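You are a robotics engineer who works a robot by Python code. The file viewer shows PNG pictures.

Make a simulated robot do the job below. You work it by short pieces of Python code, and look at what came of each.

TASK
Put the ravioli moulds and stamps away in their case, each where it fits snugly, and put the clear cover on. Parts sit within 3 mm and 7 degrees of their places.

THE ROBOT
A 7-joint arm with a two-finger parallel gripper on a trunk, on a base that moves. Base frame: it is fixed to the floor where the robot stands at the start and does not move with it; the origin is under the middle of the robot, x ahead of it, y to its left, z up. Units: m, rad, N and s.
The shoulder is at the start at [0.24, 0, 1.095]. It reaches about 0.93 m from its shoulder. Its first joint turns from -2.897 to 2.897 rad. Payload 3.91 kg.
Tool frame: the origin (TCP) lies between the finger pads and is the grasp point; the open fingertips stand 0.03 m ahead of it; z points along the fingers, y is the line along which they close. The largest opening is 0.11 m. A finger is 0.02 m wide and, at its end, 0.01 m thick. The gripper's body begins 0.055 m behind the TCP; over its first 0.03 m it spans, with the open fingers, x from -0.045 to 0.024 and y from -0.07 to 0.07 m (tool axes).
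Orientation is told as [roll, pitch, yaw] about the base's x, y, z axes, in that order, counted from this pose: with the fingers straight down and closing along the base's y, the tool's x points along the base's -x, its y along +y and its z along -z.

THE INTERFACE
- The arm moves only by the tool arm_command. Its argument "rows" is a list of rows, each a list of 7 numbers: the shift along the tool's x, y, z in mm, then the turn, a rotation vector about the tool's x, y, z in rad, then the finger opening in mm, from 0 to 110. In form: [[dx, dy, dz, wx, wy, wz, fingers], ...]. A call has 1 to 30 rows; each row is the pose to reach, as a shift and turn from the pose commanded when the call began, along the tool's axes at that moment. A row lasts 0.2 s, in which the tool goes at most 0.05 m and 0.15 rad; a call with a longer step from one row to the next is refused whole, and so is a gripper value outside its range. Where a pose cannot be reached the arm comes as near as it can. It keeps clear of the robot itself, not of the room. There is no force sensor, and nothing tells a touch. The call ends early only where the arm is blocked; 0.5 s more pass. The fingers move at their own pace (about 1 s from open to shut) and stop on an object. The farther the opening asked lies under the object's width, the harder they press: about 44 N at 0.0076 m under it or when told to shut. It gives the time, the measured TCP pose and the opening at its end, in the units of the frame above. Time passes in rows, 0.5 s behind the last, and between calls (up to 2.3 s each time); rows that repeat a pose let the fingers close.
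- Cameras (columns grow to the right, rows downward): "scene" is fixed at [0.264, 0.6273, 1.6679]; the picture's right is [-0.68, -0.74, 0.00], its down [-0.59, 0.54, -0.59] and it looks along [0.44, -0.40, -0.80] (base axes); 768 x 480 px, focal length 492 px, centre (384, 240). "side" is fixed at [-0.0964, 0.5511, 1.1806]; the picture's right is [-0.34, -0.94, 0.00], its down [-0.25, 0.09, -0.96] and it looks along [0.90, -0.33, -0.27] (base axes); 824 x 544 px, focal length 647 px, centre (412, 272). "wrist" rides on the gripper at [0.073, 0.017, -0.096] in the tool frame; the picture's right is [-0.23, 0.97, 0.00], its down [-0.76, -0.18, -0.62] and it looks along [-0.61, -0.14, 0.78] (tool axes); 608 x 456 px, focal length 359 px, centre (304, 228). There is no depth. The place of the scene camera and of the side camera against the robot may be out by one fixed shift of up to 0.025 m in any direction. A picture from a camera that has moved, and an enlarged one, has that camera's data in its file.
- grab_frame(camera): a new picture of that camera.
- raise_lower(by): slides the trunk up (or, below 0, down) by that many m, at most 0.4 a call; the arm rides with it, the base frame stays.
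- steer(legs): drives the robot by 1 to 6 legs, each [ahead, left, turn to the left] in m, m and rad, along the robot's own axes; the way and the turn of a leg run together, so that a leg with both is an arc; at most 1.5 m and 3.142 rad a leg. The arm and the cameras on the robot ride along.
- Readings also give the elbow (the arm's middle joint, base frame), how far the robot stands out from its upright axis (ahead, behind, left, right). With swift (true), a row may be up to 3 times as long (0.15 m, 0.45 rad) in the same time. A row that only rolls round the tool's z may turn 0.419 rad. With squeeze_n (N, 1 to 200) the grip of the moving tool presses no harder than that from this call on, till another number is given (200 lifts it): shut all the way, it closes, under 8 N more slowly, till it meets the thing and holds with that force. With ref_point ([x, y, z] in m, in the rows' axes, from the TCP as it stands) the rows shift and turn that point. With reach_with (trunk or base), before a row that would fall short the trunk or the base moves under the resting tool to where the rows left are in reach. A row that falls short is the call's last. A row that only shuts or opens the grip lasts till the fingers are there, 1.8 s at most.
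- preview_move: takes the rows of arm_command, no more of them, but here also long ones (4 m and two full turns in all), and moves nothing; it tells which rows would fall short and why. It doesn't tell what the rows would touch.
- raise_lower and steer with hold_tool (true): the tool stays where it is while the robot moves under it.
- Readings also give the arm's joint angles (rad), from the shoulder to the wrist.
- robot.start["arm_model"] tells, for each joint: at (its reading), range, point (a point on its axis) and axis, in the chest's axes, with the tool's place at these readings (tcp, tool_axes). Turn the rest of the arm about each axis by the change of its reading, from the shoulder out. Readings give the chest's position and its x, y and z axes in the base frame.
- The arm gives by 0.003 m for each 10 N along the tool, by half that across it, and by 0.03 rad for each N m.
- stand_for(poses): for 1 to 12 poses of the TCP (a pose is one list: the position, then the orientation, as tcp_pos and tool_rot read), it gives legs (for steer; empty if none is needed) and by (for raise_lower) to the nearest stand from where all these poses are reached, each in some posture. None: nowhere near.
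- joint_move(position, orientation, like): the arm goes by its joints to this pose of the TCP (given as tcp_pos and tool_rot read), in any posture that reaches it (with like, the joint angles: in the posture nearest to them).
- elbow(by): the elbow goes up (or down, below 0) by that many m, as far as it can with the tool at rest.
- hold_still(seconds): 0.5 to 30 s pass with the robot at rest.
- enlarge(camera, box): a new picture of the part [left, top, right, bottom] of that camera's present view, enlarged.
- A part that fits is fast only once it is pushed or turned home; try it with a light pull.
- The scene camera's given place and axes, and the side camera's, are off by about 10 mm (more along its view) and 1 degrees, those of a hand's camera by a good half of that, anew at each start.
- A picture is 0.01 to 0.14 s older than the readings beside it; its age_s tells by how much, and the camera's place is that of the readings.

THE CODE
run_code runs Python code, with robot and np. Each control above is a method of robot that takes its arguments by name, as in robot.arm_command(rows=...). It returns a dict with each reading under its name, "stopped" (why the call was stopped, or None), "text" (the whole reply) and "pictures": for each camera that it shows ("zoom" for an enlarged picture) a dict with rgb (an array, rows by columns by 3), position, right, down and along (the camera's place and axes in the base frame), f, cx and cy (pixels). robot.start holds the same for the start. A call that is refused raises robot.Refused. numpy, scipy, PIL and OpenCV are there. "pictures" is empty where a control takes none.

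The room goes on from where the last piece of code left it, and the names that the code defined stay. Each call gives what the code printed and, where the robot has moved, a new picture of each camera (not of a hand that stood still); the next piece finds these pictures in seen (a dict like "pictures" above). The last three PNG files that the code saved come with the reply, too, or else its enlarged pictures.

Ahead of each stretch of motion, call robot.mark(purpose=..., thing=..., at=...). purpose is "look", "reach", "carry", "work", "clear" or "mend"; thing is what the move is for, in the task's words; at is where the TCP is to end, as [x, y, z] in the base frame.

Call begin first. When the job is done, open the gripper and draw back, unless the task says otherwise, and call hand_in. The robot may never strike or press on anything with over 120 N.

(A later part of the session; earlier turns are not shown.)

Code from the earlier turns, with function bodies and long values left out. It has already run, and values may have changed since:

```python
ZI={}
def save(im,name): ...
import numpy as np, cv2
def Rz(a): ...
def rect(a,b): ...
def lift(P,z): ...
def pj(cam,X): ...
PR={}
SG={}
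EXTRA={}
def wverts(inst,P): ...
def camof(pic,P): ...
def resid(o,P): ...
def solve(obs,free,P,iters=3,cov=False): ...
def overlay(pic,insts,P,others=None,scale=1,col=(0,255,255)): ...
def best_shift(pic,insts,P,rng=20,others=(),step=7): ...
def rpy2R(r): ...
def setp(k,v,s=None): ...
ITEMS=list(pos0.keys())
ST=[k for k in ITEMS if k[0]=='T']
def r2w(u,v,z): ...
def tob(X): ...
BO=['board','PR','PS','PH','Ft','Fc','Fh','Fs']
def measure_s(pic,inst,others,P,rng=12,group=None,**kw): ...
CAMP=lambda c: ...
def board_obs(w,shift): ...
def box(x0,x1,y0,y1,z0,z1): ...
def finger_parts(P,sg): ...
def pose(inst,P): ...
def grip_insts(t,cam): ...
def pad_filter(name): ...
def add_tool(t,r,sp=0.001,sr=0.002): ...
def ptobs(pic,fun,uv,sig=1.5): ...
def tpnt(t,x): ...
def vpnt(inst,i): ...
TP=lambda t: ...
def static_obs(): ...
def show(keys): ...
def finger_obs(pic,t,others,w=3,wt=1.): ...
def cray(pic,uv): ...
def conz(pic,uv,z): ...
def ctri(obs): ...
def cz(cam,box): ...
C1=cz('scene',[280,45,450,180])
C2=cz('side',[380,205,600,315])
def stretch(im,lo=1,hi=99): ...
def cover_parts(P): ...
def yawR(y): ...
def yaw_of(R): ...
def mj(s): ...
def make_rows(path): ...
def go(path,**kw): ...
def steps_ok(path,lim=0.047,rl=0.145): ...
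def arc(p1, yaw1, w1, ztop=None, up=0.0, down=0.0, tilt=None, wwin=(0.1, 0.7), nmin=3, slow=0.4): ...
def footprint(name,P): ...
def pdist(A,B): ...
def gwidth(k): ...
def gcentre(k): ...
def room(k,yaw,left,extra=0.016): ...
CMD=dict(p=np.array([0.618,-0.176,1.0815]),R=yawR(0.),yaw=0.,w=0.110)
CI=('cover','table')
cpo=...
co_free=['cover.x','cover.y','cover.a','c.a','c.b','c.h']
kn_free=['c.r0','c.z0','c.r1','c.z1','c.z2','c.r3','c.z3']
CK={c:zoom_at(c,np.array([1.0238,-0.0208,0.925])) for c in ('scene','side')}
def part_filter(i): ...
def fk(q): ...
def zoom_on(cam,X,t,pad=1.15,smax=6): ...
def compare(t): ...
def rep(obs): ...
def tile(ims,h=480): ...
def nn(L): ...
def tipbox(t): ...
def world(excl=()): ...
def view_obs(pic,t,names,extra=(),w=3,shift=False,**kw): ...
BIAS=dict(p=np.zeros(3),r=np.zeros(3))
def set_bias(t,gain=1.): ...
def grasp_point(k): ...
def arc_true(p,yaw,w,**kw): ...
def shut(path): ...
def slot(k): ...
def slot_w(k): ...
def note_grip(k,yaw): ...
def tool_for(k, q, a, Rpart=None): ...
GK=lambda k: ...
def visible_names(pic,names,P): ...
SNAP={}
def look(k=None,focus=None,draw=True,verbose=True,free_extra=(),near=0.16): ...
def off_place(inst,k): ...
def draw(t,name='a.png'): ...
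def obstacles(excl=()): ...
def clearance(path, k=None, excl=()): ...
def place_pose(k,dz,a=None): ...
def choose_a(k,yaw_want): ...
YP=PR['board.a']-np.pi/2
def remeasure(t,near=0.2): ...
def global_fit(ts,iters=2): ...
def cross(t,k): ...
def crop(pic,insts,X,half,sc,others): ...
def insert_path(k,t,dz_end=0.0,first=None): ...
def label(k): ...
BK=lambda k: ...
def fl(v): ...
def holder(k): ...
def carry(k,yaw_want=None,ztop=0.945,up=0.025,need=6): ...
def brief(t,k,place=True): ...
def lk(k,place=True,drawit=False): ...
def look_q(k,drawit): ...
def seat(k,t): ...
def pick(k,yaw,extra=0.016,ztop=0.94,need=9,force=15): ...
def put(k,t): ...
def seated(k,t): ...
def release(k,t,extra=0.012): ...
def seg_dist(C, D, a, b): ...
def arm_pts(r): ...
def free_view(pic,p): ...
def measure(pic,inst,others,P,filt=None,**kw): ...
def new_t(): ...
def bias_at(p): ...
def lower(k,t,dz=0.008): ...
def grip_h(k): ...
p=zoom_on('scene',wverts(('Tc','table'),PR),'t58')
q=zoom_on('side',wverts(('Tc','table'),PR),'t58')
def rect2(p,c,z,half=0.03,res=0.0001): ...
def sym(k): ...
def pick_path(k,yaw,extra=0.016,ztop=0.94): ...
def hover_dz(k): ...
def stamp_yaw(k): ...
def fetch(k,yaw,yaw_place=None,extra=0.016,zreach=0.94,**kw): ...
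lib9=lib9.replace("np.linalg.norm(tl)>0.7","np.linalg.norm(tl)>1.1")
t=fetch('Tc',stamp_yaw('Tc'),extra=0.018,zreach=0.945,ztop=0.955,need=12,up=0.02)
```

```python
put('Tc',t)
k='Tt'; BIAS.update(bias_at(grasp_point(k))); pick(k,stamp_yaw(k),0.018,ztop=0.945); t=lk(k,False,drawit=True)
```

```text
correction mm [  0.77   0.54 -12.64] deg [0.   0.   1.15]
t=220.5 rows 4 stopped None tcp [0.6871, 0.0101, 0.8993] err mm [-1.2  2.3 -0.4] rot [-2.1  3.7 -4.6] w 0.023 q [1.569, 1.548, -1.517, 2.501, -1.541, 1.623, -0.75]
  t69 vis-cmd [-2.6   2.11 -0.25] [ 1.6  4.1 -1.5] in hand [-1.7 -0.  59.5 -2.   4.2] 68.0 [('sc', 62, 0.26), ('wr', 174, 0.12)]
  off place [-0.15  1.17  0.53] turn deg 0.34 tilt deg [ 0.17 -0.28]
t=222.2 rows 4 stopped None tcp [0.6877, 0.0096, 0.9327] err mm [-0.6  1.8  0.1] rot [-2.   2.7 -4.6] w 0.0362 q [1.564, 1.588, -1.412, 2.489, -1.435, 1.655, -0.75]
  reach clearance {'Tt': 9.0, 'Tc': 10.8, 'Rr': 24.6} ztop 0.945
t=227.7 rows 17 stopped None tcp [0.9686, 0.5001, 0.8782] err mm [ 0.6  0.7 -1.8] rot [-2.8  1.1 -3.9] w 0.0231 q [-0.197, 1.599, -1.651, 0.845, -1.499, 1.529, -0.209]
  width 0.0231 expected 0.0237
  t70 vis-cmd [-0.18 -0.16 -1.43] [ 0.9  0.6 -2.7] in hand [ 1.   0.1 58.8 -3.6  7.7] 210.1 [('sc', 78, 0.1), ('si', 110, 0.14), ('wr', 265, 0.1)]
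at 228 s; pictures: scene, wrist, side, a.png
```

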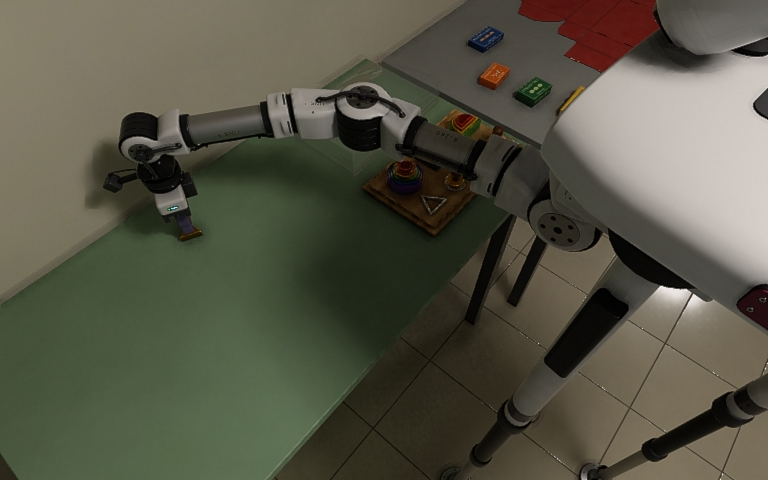

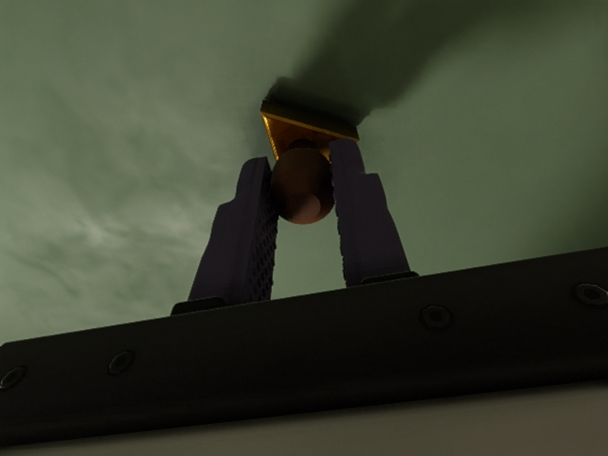

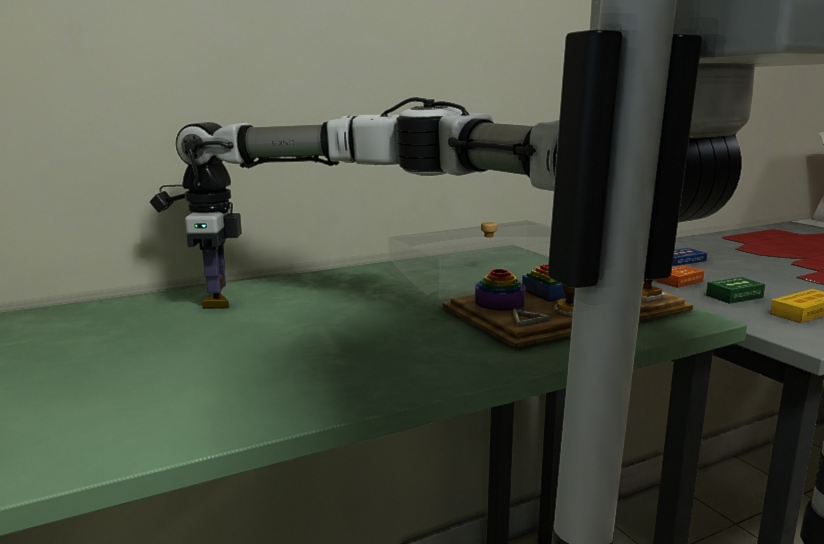

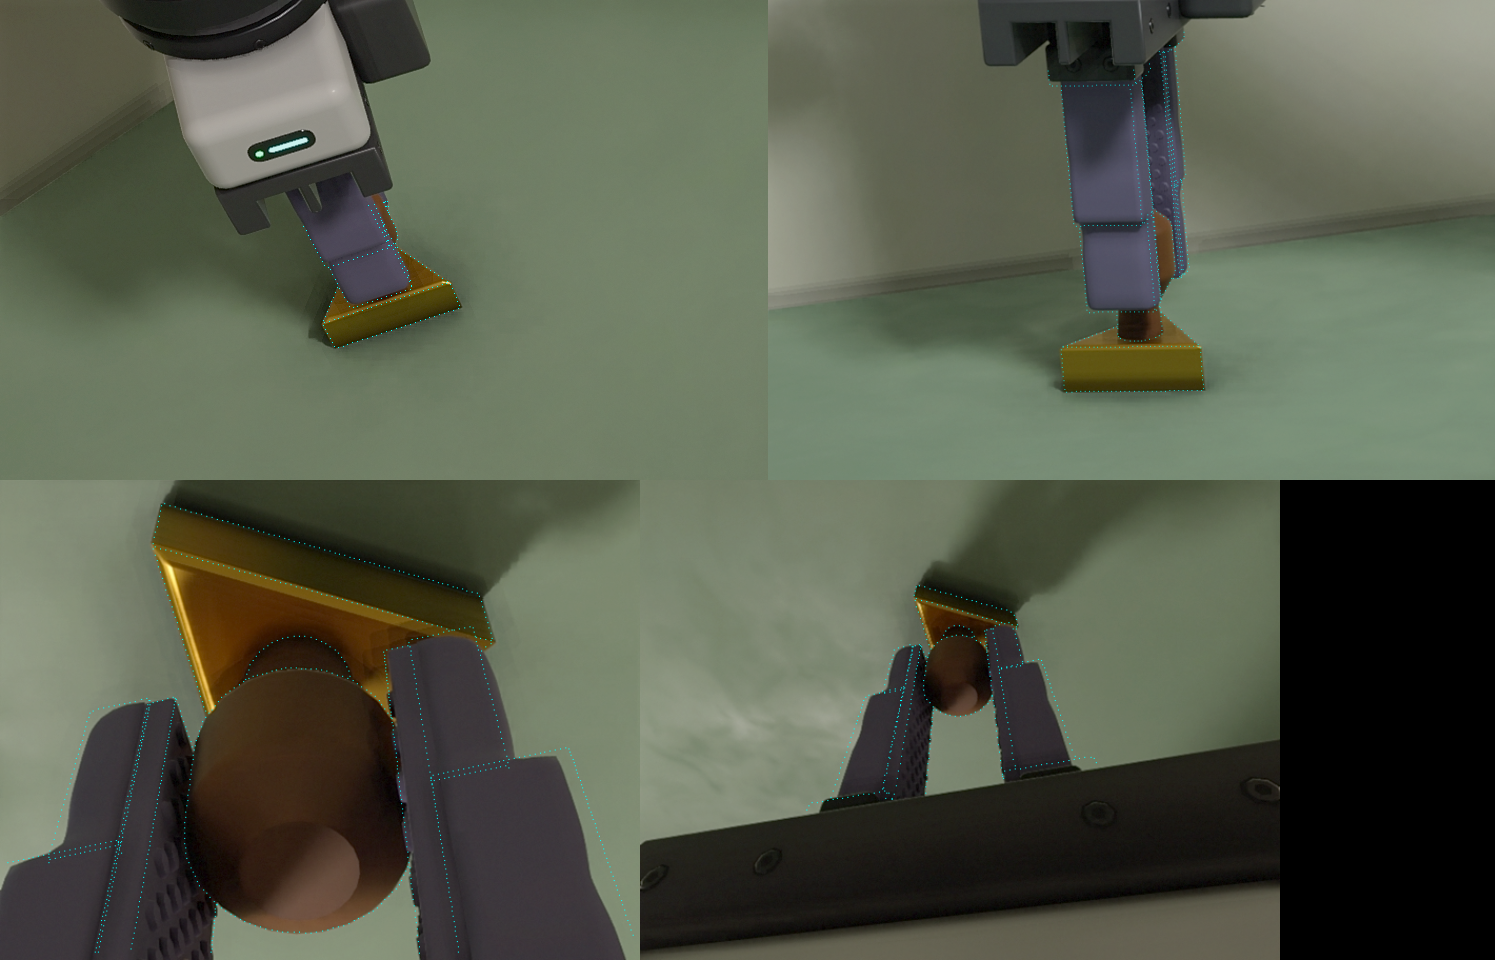

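```python
k='Tt'; leg=np.array([-0.08,-0.055,0.0]); choose_a(k,YP); p,yaw=place_pose(k,0)
BIAS.update(bias_at(slot_w(k)-leg)); goal=p-leg; goal[2]=0.963
path=arc_true(goal,yaw,0.0,ztop=0.963,up=0.015,down=0.0,slow=0.6); c=clearance(path,k)
print(np.round([q[0] for q in path],3),np.degrees(yaw),c,robot.preview_move(rows=make_rows(path))['text'])
assert min(list(c.values())+[99])>9
robot.mark(purpose='carry',thing=label(k),at=fl(p))
r0=go(path); r=robot.steer(legs=[fl(leg)]); print(r['text'])
def est(r):
    pf,Rf=fk(r['joint angles']); A=np.array(r['chest axes']).T; return (np.array(r['chest position'])+A@pf+np.array(r['tcp_pos']))/2
print(est(r)-est(r0),np.array(r['robot x, y, heading'])-r0['robot x, y, heading'],r0['chest axes'],r['chest axes'])
```

```text
[[0.968 0.499 0.893]
 [0.959 0.484 0.92 ]
 [0.938 0.447 0.937]
 [0.915 0.409 0.946]
 [0.893 0.37  0.952]
 [0.87  0.331 0.956]
 [0.847 0.292 0.959]
 [0.824 0.253 0.961]
 [0.801 0.214 0.962]
 [0.778 0.174 0.963]
 [0.762 0.147 0.963]
 [0.758 0.139 0.963]] -83.4084937286307 {} every row is in reach
t=230.5 rows 12 stopped None tcp [0.7578, 0.1413, 0.9653] err mm [0.1 2.1 2. ] rot [-0.1  3.9 -6.7] w 0.023 q [1.052, 1.684, -1.382, 2.293, -1.361, 1.637, -0.426]
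time: 231.9
tcp_pos: [0.6775, 0.0857, 0.9638]
tool_rot: [-0.003, -0.003, -1.458]
gripper_width: 0.023
joint angles: [1.052, 1.686, -1.382, 2.295, -1.36, 1.637, -0.424]
elbow: [0.5398, -0.2464, 1.1397]
trunk travel left (down, up): [-0.606, 0.077]
robot x, y, heading: [0.0882, 0.0482, 0.003]
stands out: [0.647, 0.34, 0.34, 0.355]
chest position: [0.2287, 0.0483, 1.0923]
chest axes: [[1.0, -0.0001, 0.0004], [0.0001, 1.0, 0.0003], [-0.0004, -0.0003, 1.0]]
[-0.0803 -0.055  -0.0004] [-0.0785 -0.0539  0.004 ] [[1.0, 0.0001, 0.0], [-0.0001, 1.0, 0.0], [0.0, 0.0, 1.0]] [[1.0, -0.0001, 0.0004], [0.0001, 1.0, 0.0003], [-0.0004, -0.0003, 1.0]]
at 232 s; pictures: scene, wrist, side
```

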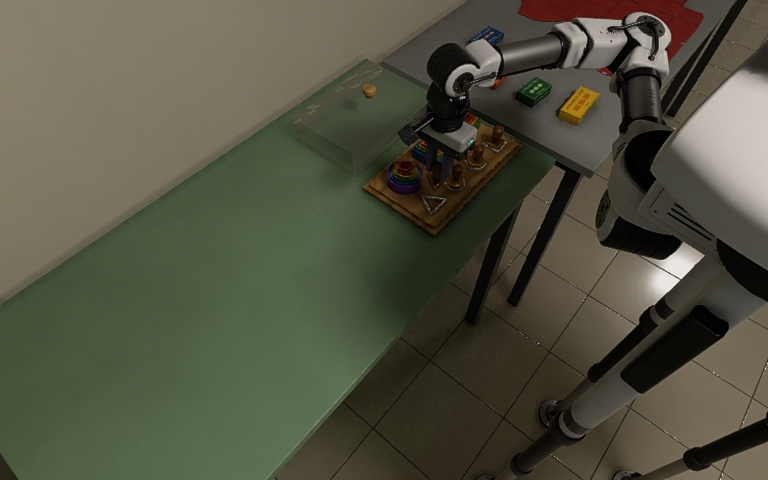

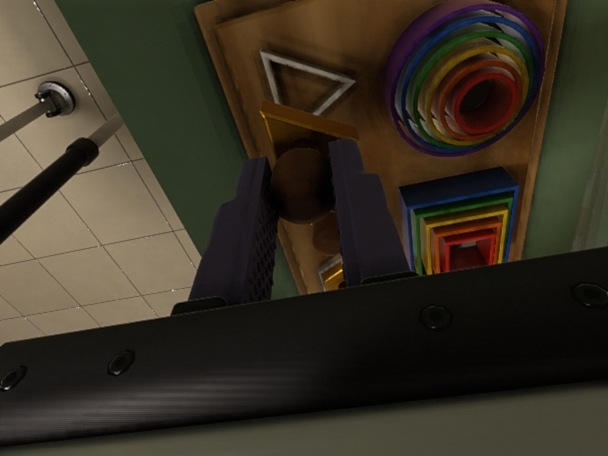

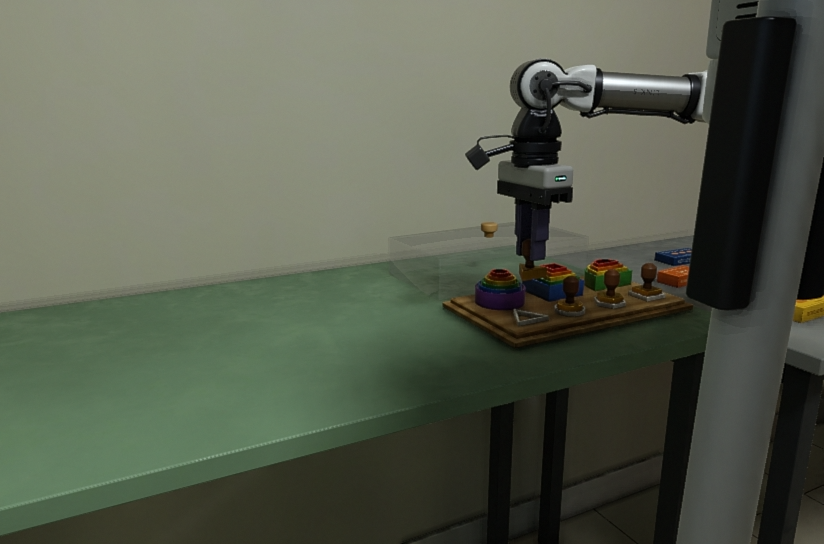

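```python
CMD['p']=CMD['p']+leg; CMD['last']=r
SIDE_MASK=np.array([[706,0],[703,150],[684,300],[690,315],[706,318],[678,544],[824,544],[824,0]],np.float32)
t=lk(k); set_bias(t,0.8)
p,yaw=place_pose(k,hover_dz(k)); path=arc_true(p,yaw,0.0,down=0.03,nmin=4); print(np.round([q[0] for q in path],4),clearance(path,k),robot.preview_move(rows=make_rows(path))['text'])
go(path); t=lk(k,drawit=True); cross(t,k)
```

```text
t71 vis-cmd [0.27 0.62 0.01] [-1.4  3.9 -4.3] in hand [ 0.7 -0.1 58.7 -7.9 -1.2] 209.6 [('sc', 112, 0.13), ('si', 112, 0.19), ('wr', 190, 0.11)]
  off place [ 0.75 -1.32 65.13] turn deg -0.51 tilt deg [0.52 0.2 ]
[[0.6771 0.085  0.9541]
 [0.677  0.0851 0.9302]
 [0.677  0.0851 0.9154]
 [0.677  0.0851 0.9112]] {'Ft': 5.9, 'board': 12.9, 'Rp': 24.3} every row is in reach
t=233.1 rows 4 stopped None tcp [0.677, 0.0863, 0.9123] err mm [-0.   1.2  1.1] rot [-4.1  5.3 -6.7] w 0.023 q [1.051, 1.63, -1.513, 2.323, -1.487, 1.574, -0.419]
  t72 vis-cmd [-0.73  1.24  1.27] [-2.9  6.4 -5.1] in hand [ 0.8 -0.  59.  -4.2  4.3] 209.7 [('sc', 104, 0.11), ('si', 131, 0.14), ('wr', 220, 0.1)]
  off place [-0.79  0.57 13.98] turn deg -0.0 tilt deg [ 0.4  -0.15]
fixed (array([-1.07,  0.63, 14.1 ]), 'turn deg', 0.03, 'tilt deg', array([0.32, 0.15])) [ 0.68 -0.25 59.06]
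wrist (array([-0.76,  0.53, 13.9 ]), 'turn deg', -0.0, 'tilt deg', array([ 0.41, -0.18])) [ 0.79 -0.03 58.99]
wrist noboard (array([-0.74,  0.47, 13.71]), 'turn deg', 0.05, 'tilt deg', array([ 0.33, -0.29])) [ 0.79 -0.03 58.99]
at 233 s; pictures: scene, wrist, side, a.png
```

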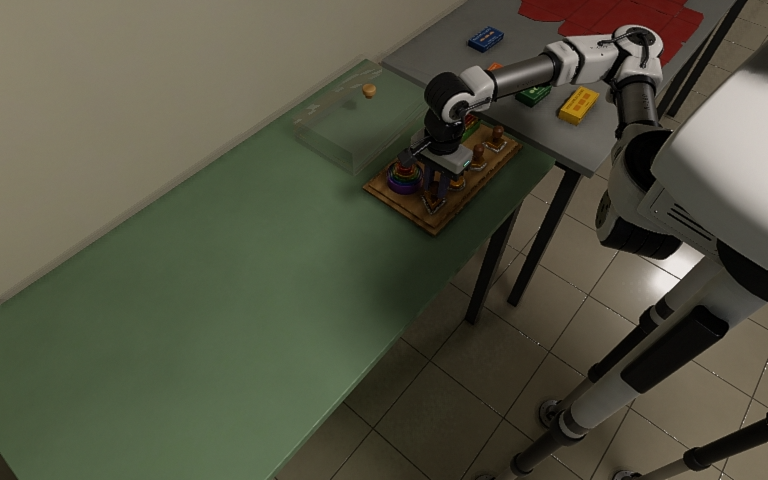

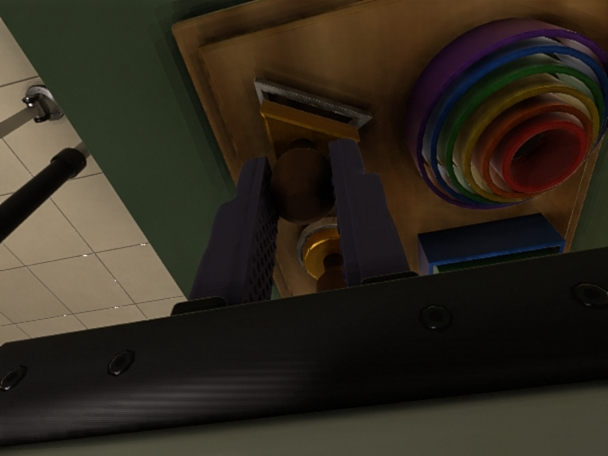

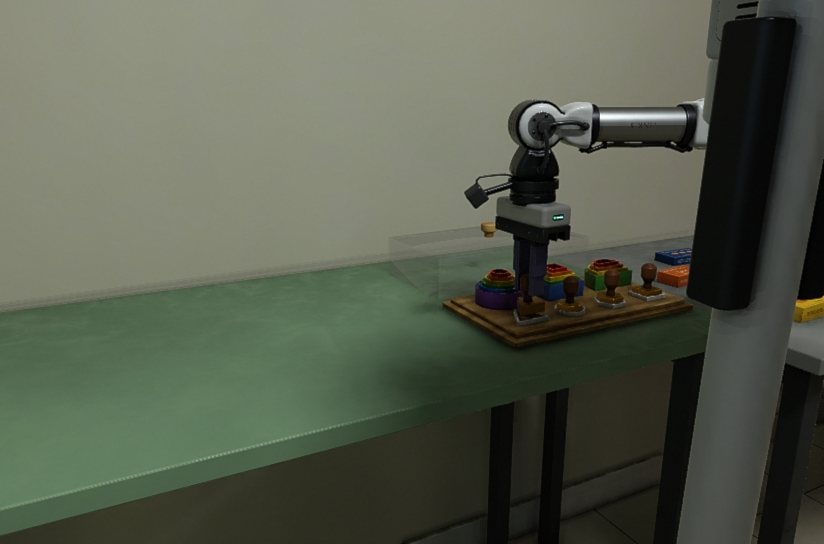

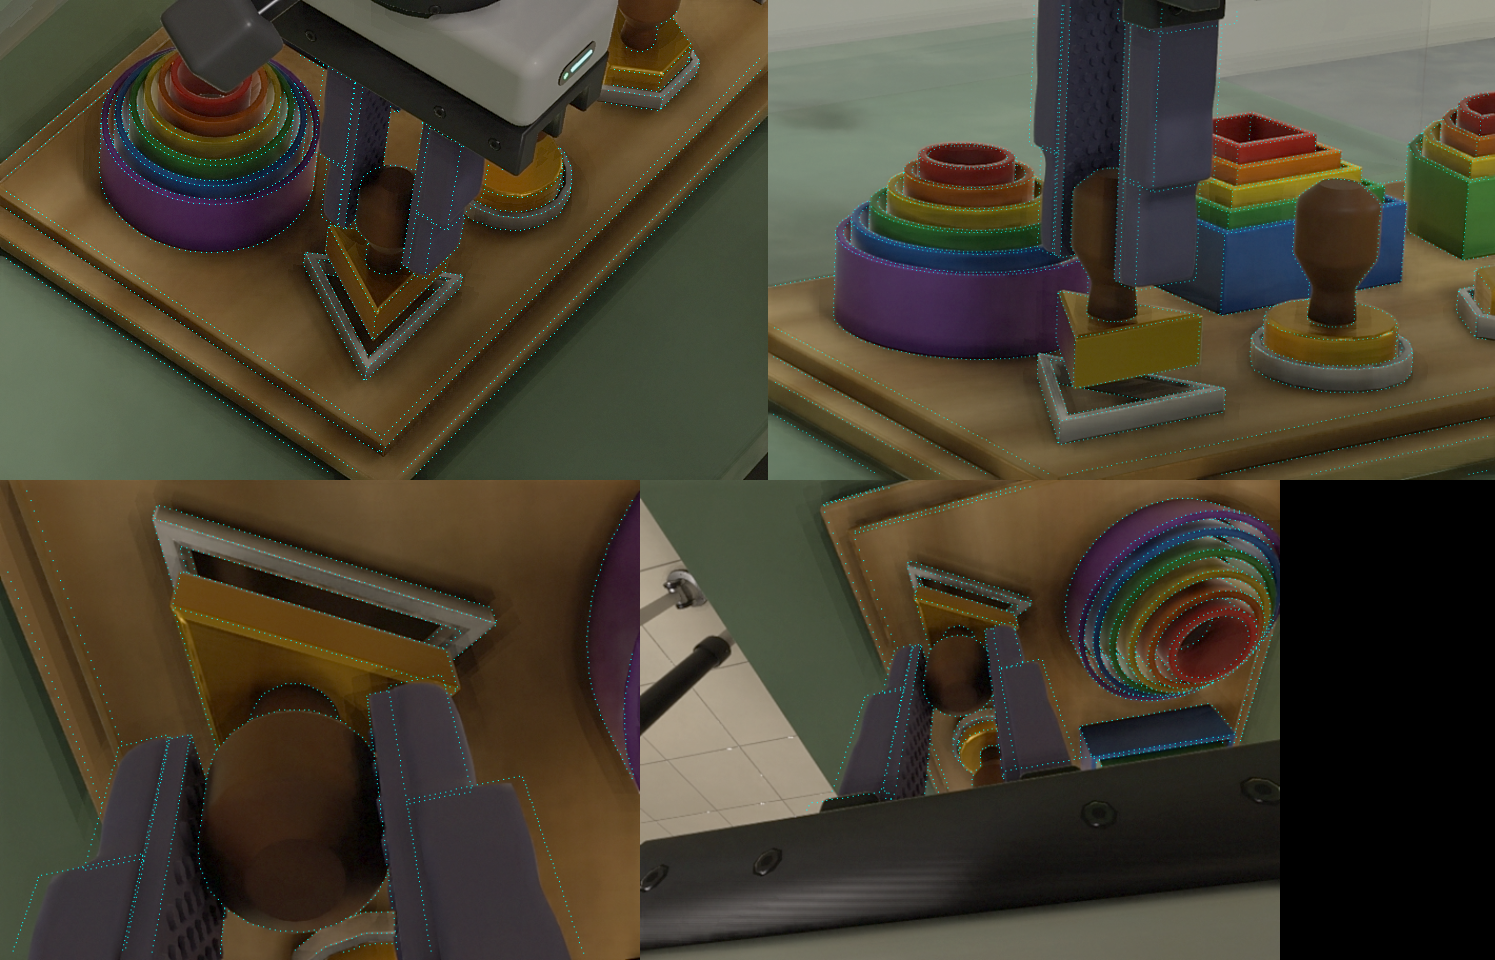

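```python
put('Tt',t)
def avg_zoom(cam,X,t,n=4,**kw):
    L=[zoom_on(cam,X,t,**kw) for i in range(n)]; p=L[0]; p['rgb']=np.mean([q['rgb'] for q in L],0).astype(np.float32); return p
def local_contrast(im,s=25,g=9):
    f=cv2.GaussianBlur(np.sqrt(im.astype(np.float32)+4),(0,0),0.7); return np.clip(128+g*16*(f-cv2.GaussianBlur(f,(0,0),s))/4,0,255).astype(np.uint8)
t,W=new_t(); V=wverts(CI,PR)
CZ=[avg_zoom(c,V[[i,i+4]],t) for c in ('scene','side') for i in range(4)]
def ov2(p,insts,others=None,scale=1):
    q=dict(p); q['rgb']=(255*(local_contrast(p['rgb'])/255.)**(1/0.65)); return overlay(q,insts,PR,others=others,scale=scale)
save(np.vstack([tile([ov2(p,[CI]) for p in CZ[0:2]]),tile([ov2(p,[CI]) for p in CZ[2:4]])]),'a.png')
save(np.vstack([np.hstack([ov2(p,[CI]) for p in CZ[4:6]]),np.hstack([ov2(p,[CI]) for p in CZ[6:8]])]),'b.png')
```

```text
correction mm [  0.6   -0.33 -13.98] deg [0. 0. 0.]
t=234.1 rows 4 stopped None tcp [0.6786, 0.0861, 0.8979] err mm [1.  1.3 0.7] rot [-2.1  5.6 -8.7] w 0.023 q [1.052, 1.616, -1.55, 2.321, -1.524, 1.559, -0.422]
  t73 vis-cmd [-0.09  0.64  1.48] [-1.8  6.9 -5.5] in hand [ 1.1 -0.  58.7 -3.2 10.3] 210.2 [('sc', 58, 0.2), ('si', 110, 0.17), ('wr', 178, 0.12)]
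  off place [ 0.3  -0.14  0.5 ] turn deg 0.56 tilt deg [ 0.38 -0.56]
t=235.7 rows 4 stopped None tcp [0.678, 0.0864, 0.9327] err mm [0.4 1.6 0.3] rot [-2.1  5.6 -8.7] w 0.0357 q [1.052, 1.656, -1.466, 2.313, -1.436, 1.593, -0.426]
at 236 s; pictures: scene, wrist, side, a.png, b.png
```

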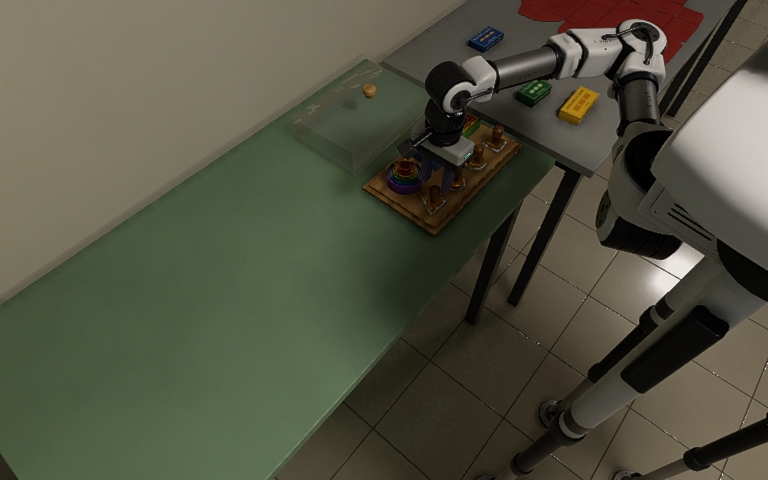

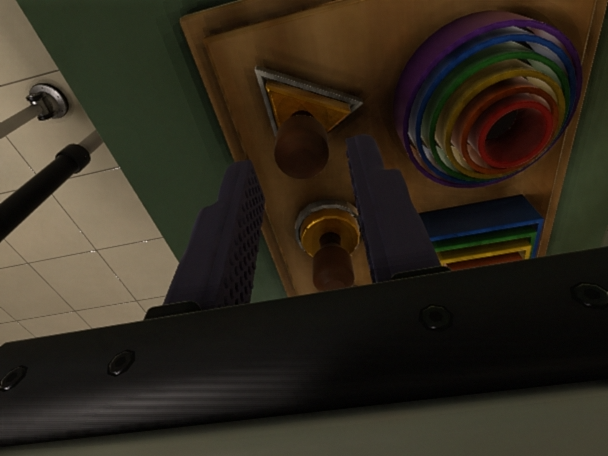

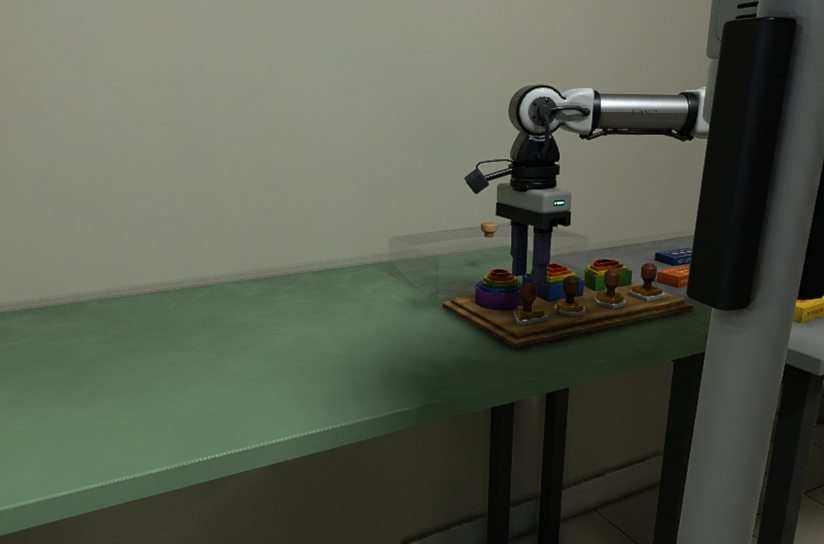

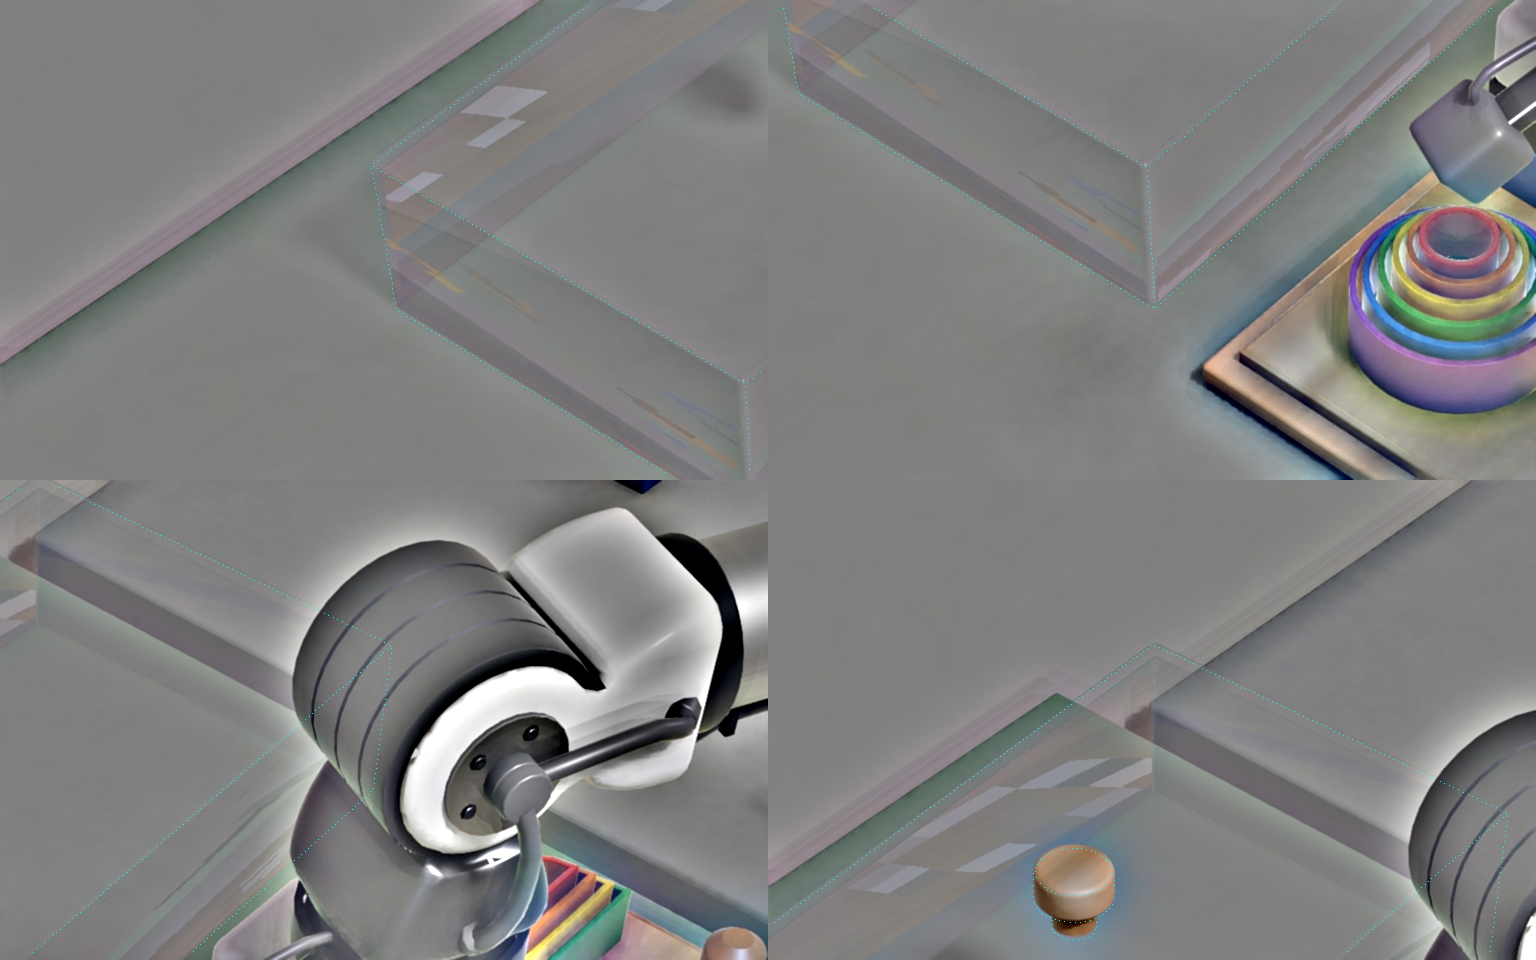

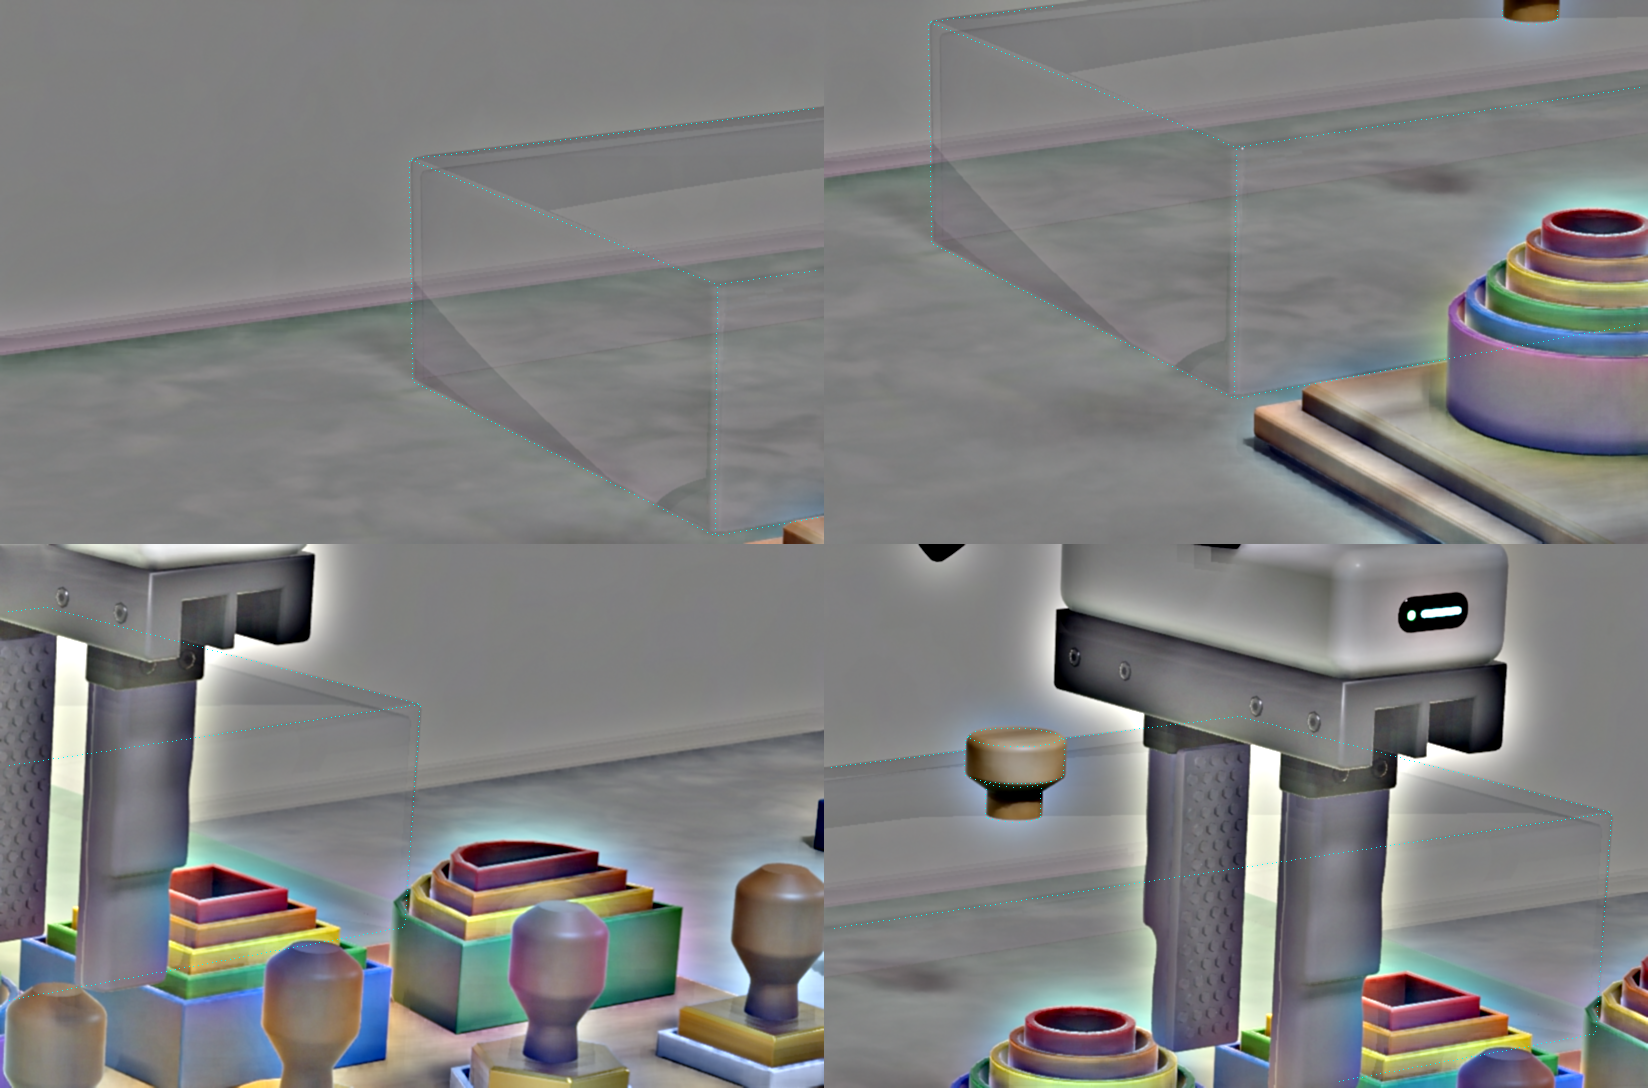

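```python
gi=grip_insts(t,'scene')
def cov_obs(pics,inst,others,w=3,gmin=0.025,sil=True):
    return nn([measure(p,inst,others(p),PR,w=w,gmin=gmin,step=5,filt=lambda s,m,V:(m.pid[s['I']]==0)&(s['S']|(not sil)),wt=2.) for p in pics])
CZs=[CZ[i] for i in (0,1,3,4,5,6,7)]
oth=lambda p:(world()+gi if 't' in p else [(k,'table') for k in ITEMS+BO])
for it in range(4):
    OK_=nn([measure(p,CI,oth(p),PR,w=4 if it<2 else 3,step=4,filt=part_filter(1)) for p in (CK['scene'],CK['side'],CZ[3],CZ[7])])
    OC_=cov_obs([C1,C2]+CZs,CI,oth,w=4 if it<2 else 2.5)
    sd=solve(OK_+OC_+(cpo if it<1 else []),co_free+kn_free,PR,2,cov=True)
show(co_free+kn_free); print({k:round(sd[k]*1000,2) for k in co_free}); rep(OK_+OC_)
keep=dict(PR); solve(OK_,['cover.x','cover.y'],PR,3); print('knob only',PR['cover.x'],PR['cover.y']); PR.update(keep)
solve(OC_,co_free,PR,3); print('box only');show(co_free); PR.update(keep)
def crop2(p,insts,X,half=60,sc=3,others=None):
    q=dict(p); q['rgb']=(255*(local_contrast(p['rgb'],g=14)/255.)**(1/0.65)); return crop(q,insts,X,half,sc,others or insts)
V=wverts(CI,PR)
save(np.vstack([np.hstack([crop2(CZ[a],[CI],V[b]) for a,b in r_]) for r_ in ([(0,0),(0,4),(1,1),(1,5)],[(3,7),(4,4),(5,1),(6,6)])]),'a.png')
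# raised plate, seen in earlier wrist and fixed pictures
Vb=wverts(('board','table'),PR); pb_,Rb_=pose(('board','table'),PR)
def strip(pic,c,z,half=0.02,res=0.0001):
    n=int(2*half/res); g=(np.arange(n)+0.5)*res-half
    X=np.stack([c[0]-g[:,None]+0*g[None,:],c[1]-g[None,:]+0*g[:,None],np.full((n,n),z)],-1).reshape(-1,3)@Rb_.T+pb_
    uv=pj(camof(pic,PR),X).astype(np.float32)-0.5
    im=cv2.remap(pic['rgb'].astype(np.float32),uv[:,0].reshape(n,n),uv[:,1].reshape(n,n),cv2.INTER_CUBIC); im=np.clip(im/np.percentile(im,99)*255,0,255).astype(np.uint8)
    im[n//2,::6]=(0,255,255); im[::6,n//2]=(0,255,255); return im
a1,b1=PR['b.a1'],PR['b.b1']
row1=[strip(ZI['B4','scene'],(-a1,b1),PR['b.z0']),strip(ZI['B6','side'],(-a1,-b1),PR['b.z0']),strip(ZI['B1','scene'],(a1,b1),PR['b.z0']),strip(SNAP['t31']['pics'][3],(a1,-b1),PR['b.z0'])]
row2=[strip(SNAP['t72']['pics'][3],(-a1,b1),PR['b.z1']),strip(SNAP['t10']['pics'][3],(-a1,-b1),PR['b.z1']),strip(SNAP['t1'if 't1' in SNAP else 't2']['pics'][3],(a1,b1),PR['b.z1']),strip(SNAP['t29']['pics'][3],(a1,-b1),PR['b.z1'])]
save(np.vstack([np.hstack(row1),np.hstack(row2)]),'b.png')
```

```text
{'cover.x': 980.55, 'cover.y': -5.45, 'cover.a': 150.99, 'c.a': 93.03, 'c.b': 167.84, 'c.h': 73.69, 'c.r0': 8.64, 'c.z0': 85.45, 'c.r1': 15.73, 'c.z1': 87.39, 'c.z2': 99.1, 'c.r3': 15.84, 'c.z3': 99.05}
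{'cover.x': np.float64(0.04), 'cover.y': np.float64(0.03), 'cover.a': np.float64(0.27), 'c.a': np.float64(0.03), 'c.b': np.float64(0.03), 'c.h': np.float64(0.02)}
[('sc', 'cover', 159, 0.18), ('si', 'cover', 168, 0.22), ('sc', 'cover', 160, 0.18), ('si', 'cover', 167, 0.21), ('sc', 'cover', 290, 0.15), ('si', 'cover', 285, 0.09), ('sc', 'cover', 142, 0.06), ('sc', 'cover', 154, 0.04), ('sc', 'cover', 158, 0.09), ('si', 'cover', 202, 0.04), ('si', 'cover', 145, 0.09), ('si', 'cover', 82, 0.05), ('si', 'cover', 123, 0.04)]
knob only 0.9805169029768944 -0.00561292329028112
box only
{'cover.x': 980.57, 'cover.y': -5.42, 'cover.a': 150.93, 'c.a': 93.06, 'c.b': 167.81, 'c.h': 73.68}
at 236 s; pictures: a.png, b.png
```

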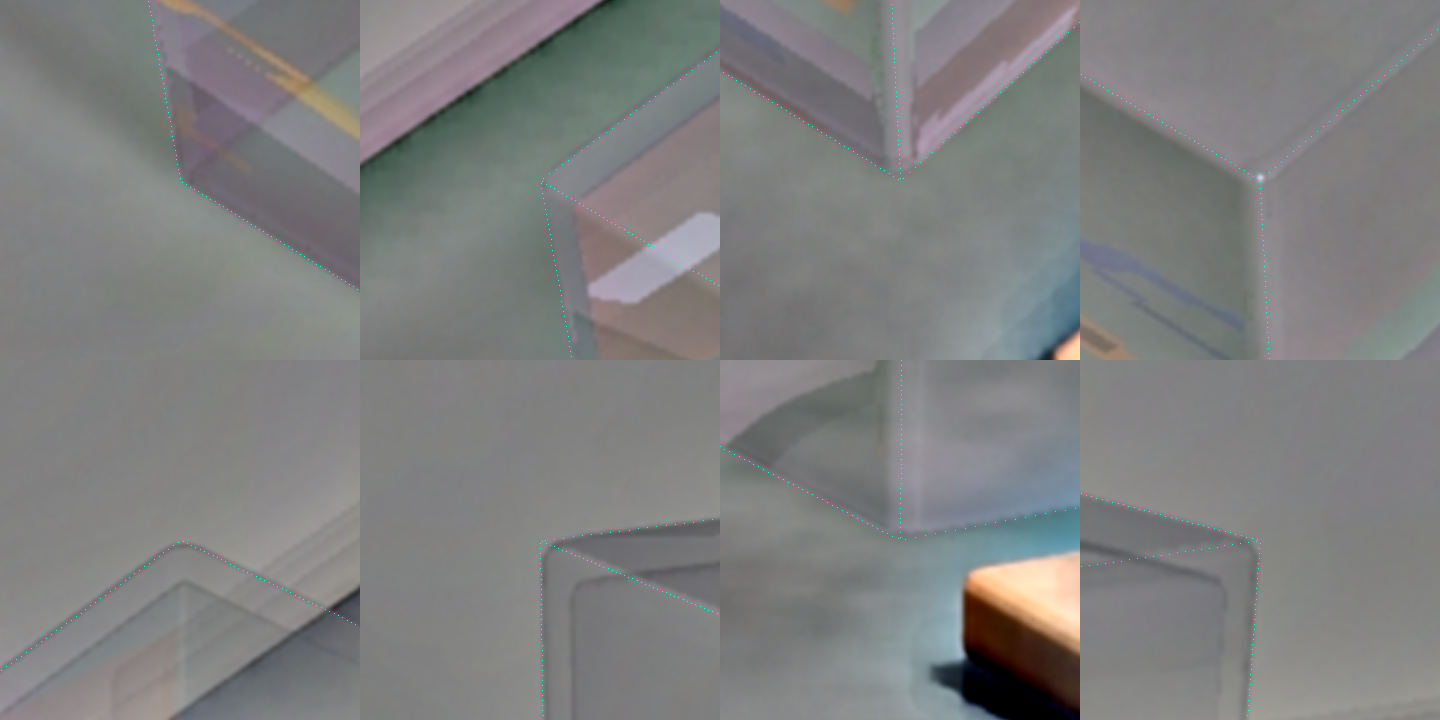

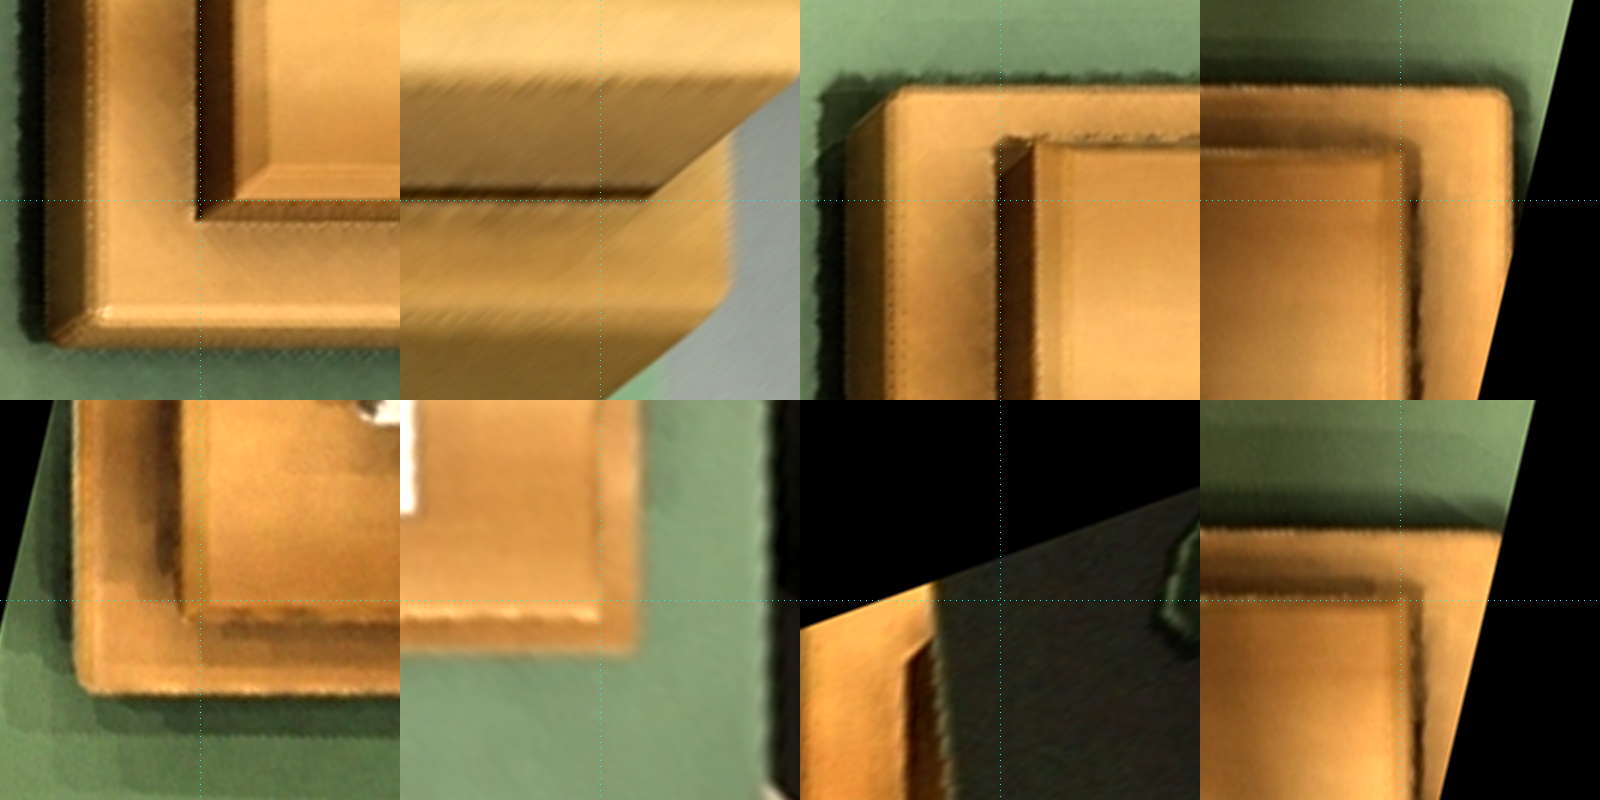

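```python
def plate_parts(P):
    c=np.array([P['p.cx'],P['p.cy']]); r=P['p.r']
    lo=[lift(rect(P['p.a0']-r*(1-np.cos(a)),P['p.b0']-r*(1-np.cos(a)))+c,z) for a,z in [(np.pi/2,0),(np.pi/4,r*0.293),(0,r),(0,P['p.z0']-r),(np.pi/4,P['p.z0']-r*0.293),(np.pi/2,P['p.z0'])]]
    hi=[lift(rect(P['p.a1'],P['p.b1'])+c,P['p.z0']),lift(rect(P['p.a1'],P['p.b1'])+c,P['b.z1']-P['p.cz']),lift(rect(P['p.a1']-P['p.c'],P['p.b1']-P['p.c'])+c,P['b.z1'])]
    M=Rz(P['p.a']); return [([l@M.T for l in lo],False),([l@M.T for l in hi],False)]
EXTRA['plate']=plate_parts
_pose1=pose
def pose(inst,P): return _pose1(('board','table'),P) if inst[0]=='plate' else _pose1(inst,P)
for k_,v in {'p.cx':-0.0008,'p.cy':0.0002,'p.a':0,'p.a0':0.0995,'p.b0':0.1753,'p.z0':0.0116,'p.a1':0.0895,'p.b1':0.1647,'p.c':0.002,'p.cz':0.002}.items(): setp(k_,v,0.003)
setp('p.r',0.002,0.0005)
src=open('lib1.py').read(); i=src.index('def samples'); j=src.index('def feat'); CRT=[0.65]; exec(src[i:j].replace('<0.65','<CRT[0]'))
PI=('plate','table'); pl_free=['p.cx','p.cy','p.a','p.a0','p.b0','p.z0','p.a1','p.b1','p.c','p.cz','p.r']
views=[(ZI[b,c],[(k,'table') for k in ITEMS+BO[1:]]) for b in ('B1','B2','B3','B4','B5','B6') for c in ('scene','side')]
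for tt in ('t2','t4','t8','t10','t23','t25','t29','t31','t44','t60','t62','t65','t68','t71','t72'):
    S=SNAP[tt]; views.append((S['pics'][3],[i for i in S['world'] if i[0]!='board']+S['held']+grip_insts(tt,'wrist')))
CRT[0]=0.9
for it in range(4):
    ob=[]
    for p,o_ in views:
        w=(4 if it<2 else 2.5) if p['cam']!='wrist' else 2
        ob.append(measure(p,PI,o_,PR,w=w,gmin=0.06,step=10,margin=0.002,filt=lambda s,m,V:((m.pid[s['I']]==1)|s['S'])))
    ob=nn(ob); sd=solve(ob,pl_free,PR,2,cov=True); show(pl_free)
rep(ob)
keep=dict(PR)
for nm,sel in (('fixed',lambda o:o['cam']['cam']!='wrist'),('wrist',lambda o:o['cam']['cam']=='wrist')):
    solve([o for o in ob if sel(o)],['p.cx','p.cy','p.a','p.a0','p.b0','p.a1','p.b1'],PR,3); print(nm); show(pl_free); PR.update(keep)
Vp=wverts(PI,PR)[24:28]
save(np.vstack([np.hstack([crop(p,[PI],Vp[i],65,3,[PI]) for p,i in r_]) for r_ in ([(ZI['B4','scene'],1),(ZI['B1','scene'],0),(ZI['B6','scene'],2),(ZI['B3','scene'],3)],[(ZI['B4','side'],1),(ZI['B6','side'],2),(SNAP['t72']['pics'][3],1),(SNAP['t29']['pics'][3],3)])]),'a.png')
CRT[0]=0.65
```

```text
{'p.cx': -0.85, 'p.cy': 0.28, 'p.a': -0.02, 'p.a0': 99.37, 'p.b0': 174.99, 'p.z0': 11.75, 'p.a1': 89.86, 'p.b1': 164.76, 'p.c': 1.96, 'p.cz': 2.13, 'p.r': 1.19}
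{'p.cx': -0.8, 'p.cy': 0.32, 'p.a': 0.11, 'p.a0': 99.73, 'p.b0': 175.05, 'p.z0': 11.81, 'p.a1': 90.02, 'p.b1': 164.8, 'p.c': 1.96, 'p.cz': 2.06, 'p.r': 1.39}
{'p.cx': -0.78, 'p.cy': 0.31, 'p.a': 0.27, 'p.a0': 100.01, 'p.b0': 175.16, 'p.z0': 11.82, 'p.a1': 90.1, 'p.b1': 164.82, 'p.c': 1.99, 'p.cz': 1.97, 'p.r': 1.72}
{'p.cx': -0.8, 'p.cy': 0.29, 'p.a': 0.1, 'p.a0': 100.17, 'p.b0': 175.21, 'p.z0': 11.82, 'p.a1': 90.11, 'p.b1': 164.83, 'p.c': 1.99, 'p.cz': 1.93, 'p.r': 1.95}
[('sc', 'plate', 330, 0.16), ('si', 'plate', 229, 0.09), ('sc', 'plate', 318, 0.18), ('si', 'plate', 279, 0.1), ('sc', 'plate', 276, 0.2), ('si', 'plate', 331, 0.08), ('sc', 'plate', 353, 0.15), ('si', 'plate', 319, 0.1), ('sc', 'plate', 246, 0.16), ('si', 'plate', 362, 0.1), ('sc', 'plate', 208, 0.16), ('si', 'plate', 250, 0.11), ('wr', 'plate', 64, 0.49), ('wr', 'plate', 220, 0.4), ('wr', 'plate', 196, 0.4), ('wr', 'plate', 336, 0.3), ('wr', 'plate', 38, 0.13), ('wr', 'plate', 124, 0.3), ('wr', 'plate', 138, 0.33), ('wr', 'plate', 102, 0.24), ('wr', 'plate', 114, 0.09), ('wr', 'plate', 125, 0.26), ('wr', 'plate', 51, 0.26), ('wr', 'plate', 305, 0.26), ('wr', 'plate', 90, 0.24), ('wr', 'plate', 133, 0.33), ('wr', 'plate', 105, 0.26)]
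fixed
{'p.cx': -0.78, 'p.cy': 0.39, 'p.a': -0.36, 'p.a0': 99.99, 'p.b0': 175.29, 'p.z0': 11.82, 'p.a1': 90.13, 'p.b1': 164.76, 'p.c': 1.99, 'p.cz': 1.93, 'p.r': 1.95}
wrist
{'p.cx': -0.82, 'p.cy': 0.25, 'p.a': 0.38, 'p.a0': 100.23, 'p.b0': 175.19, 'p.z0': 11.82, 'p.a1': 90.12, 'p.b1': 164.86, 'p.c': 1.99, 'p.cz': 1.93, 'p.r': 1.95}
at 236 s; pictures: a.png
```

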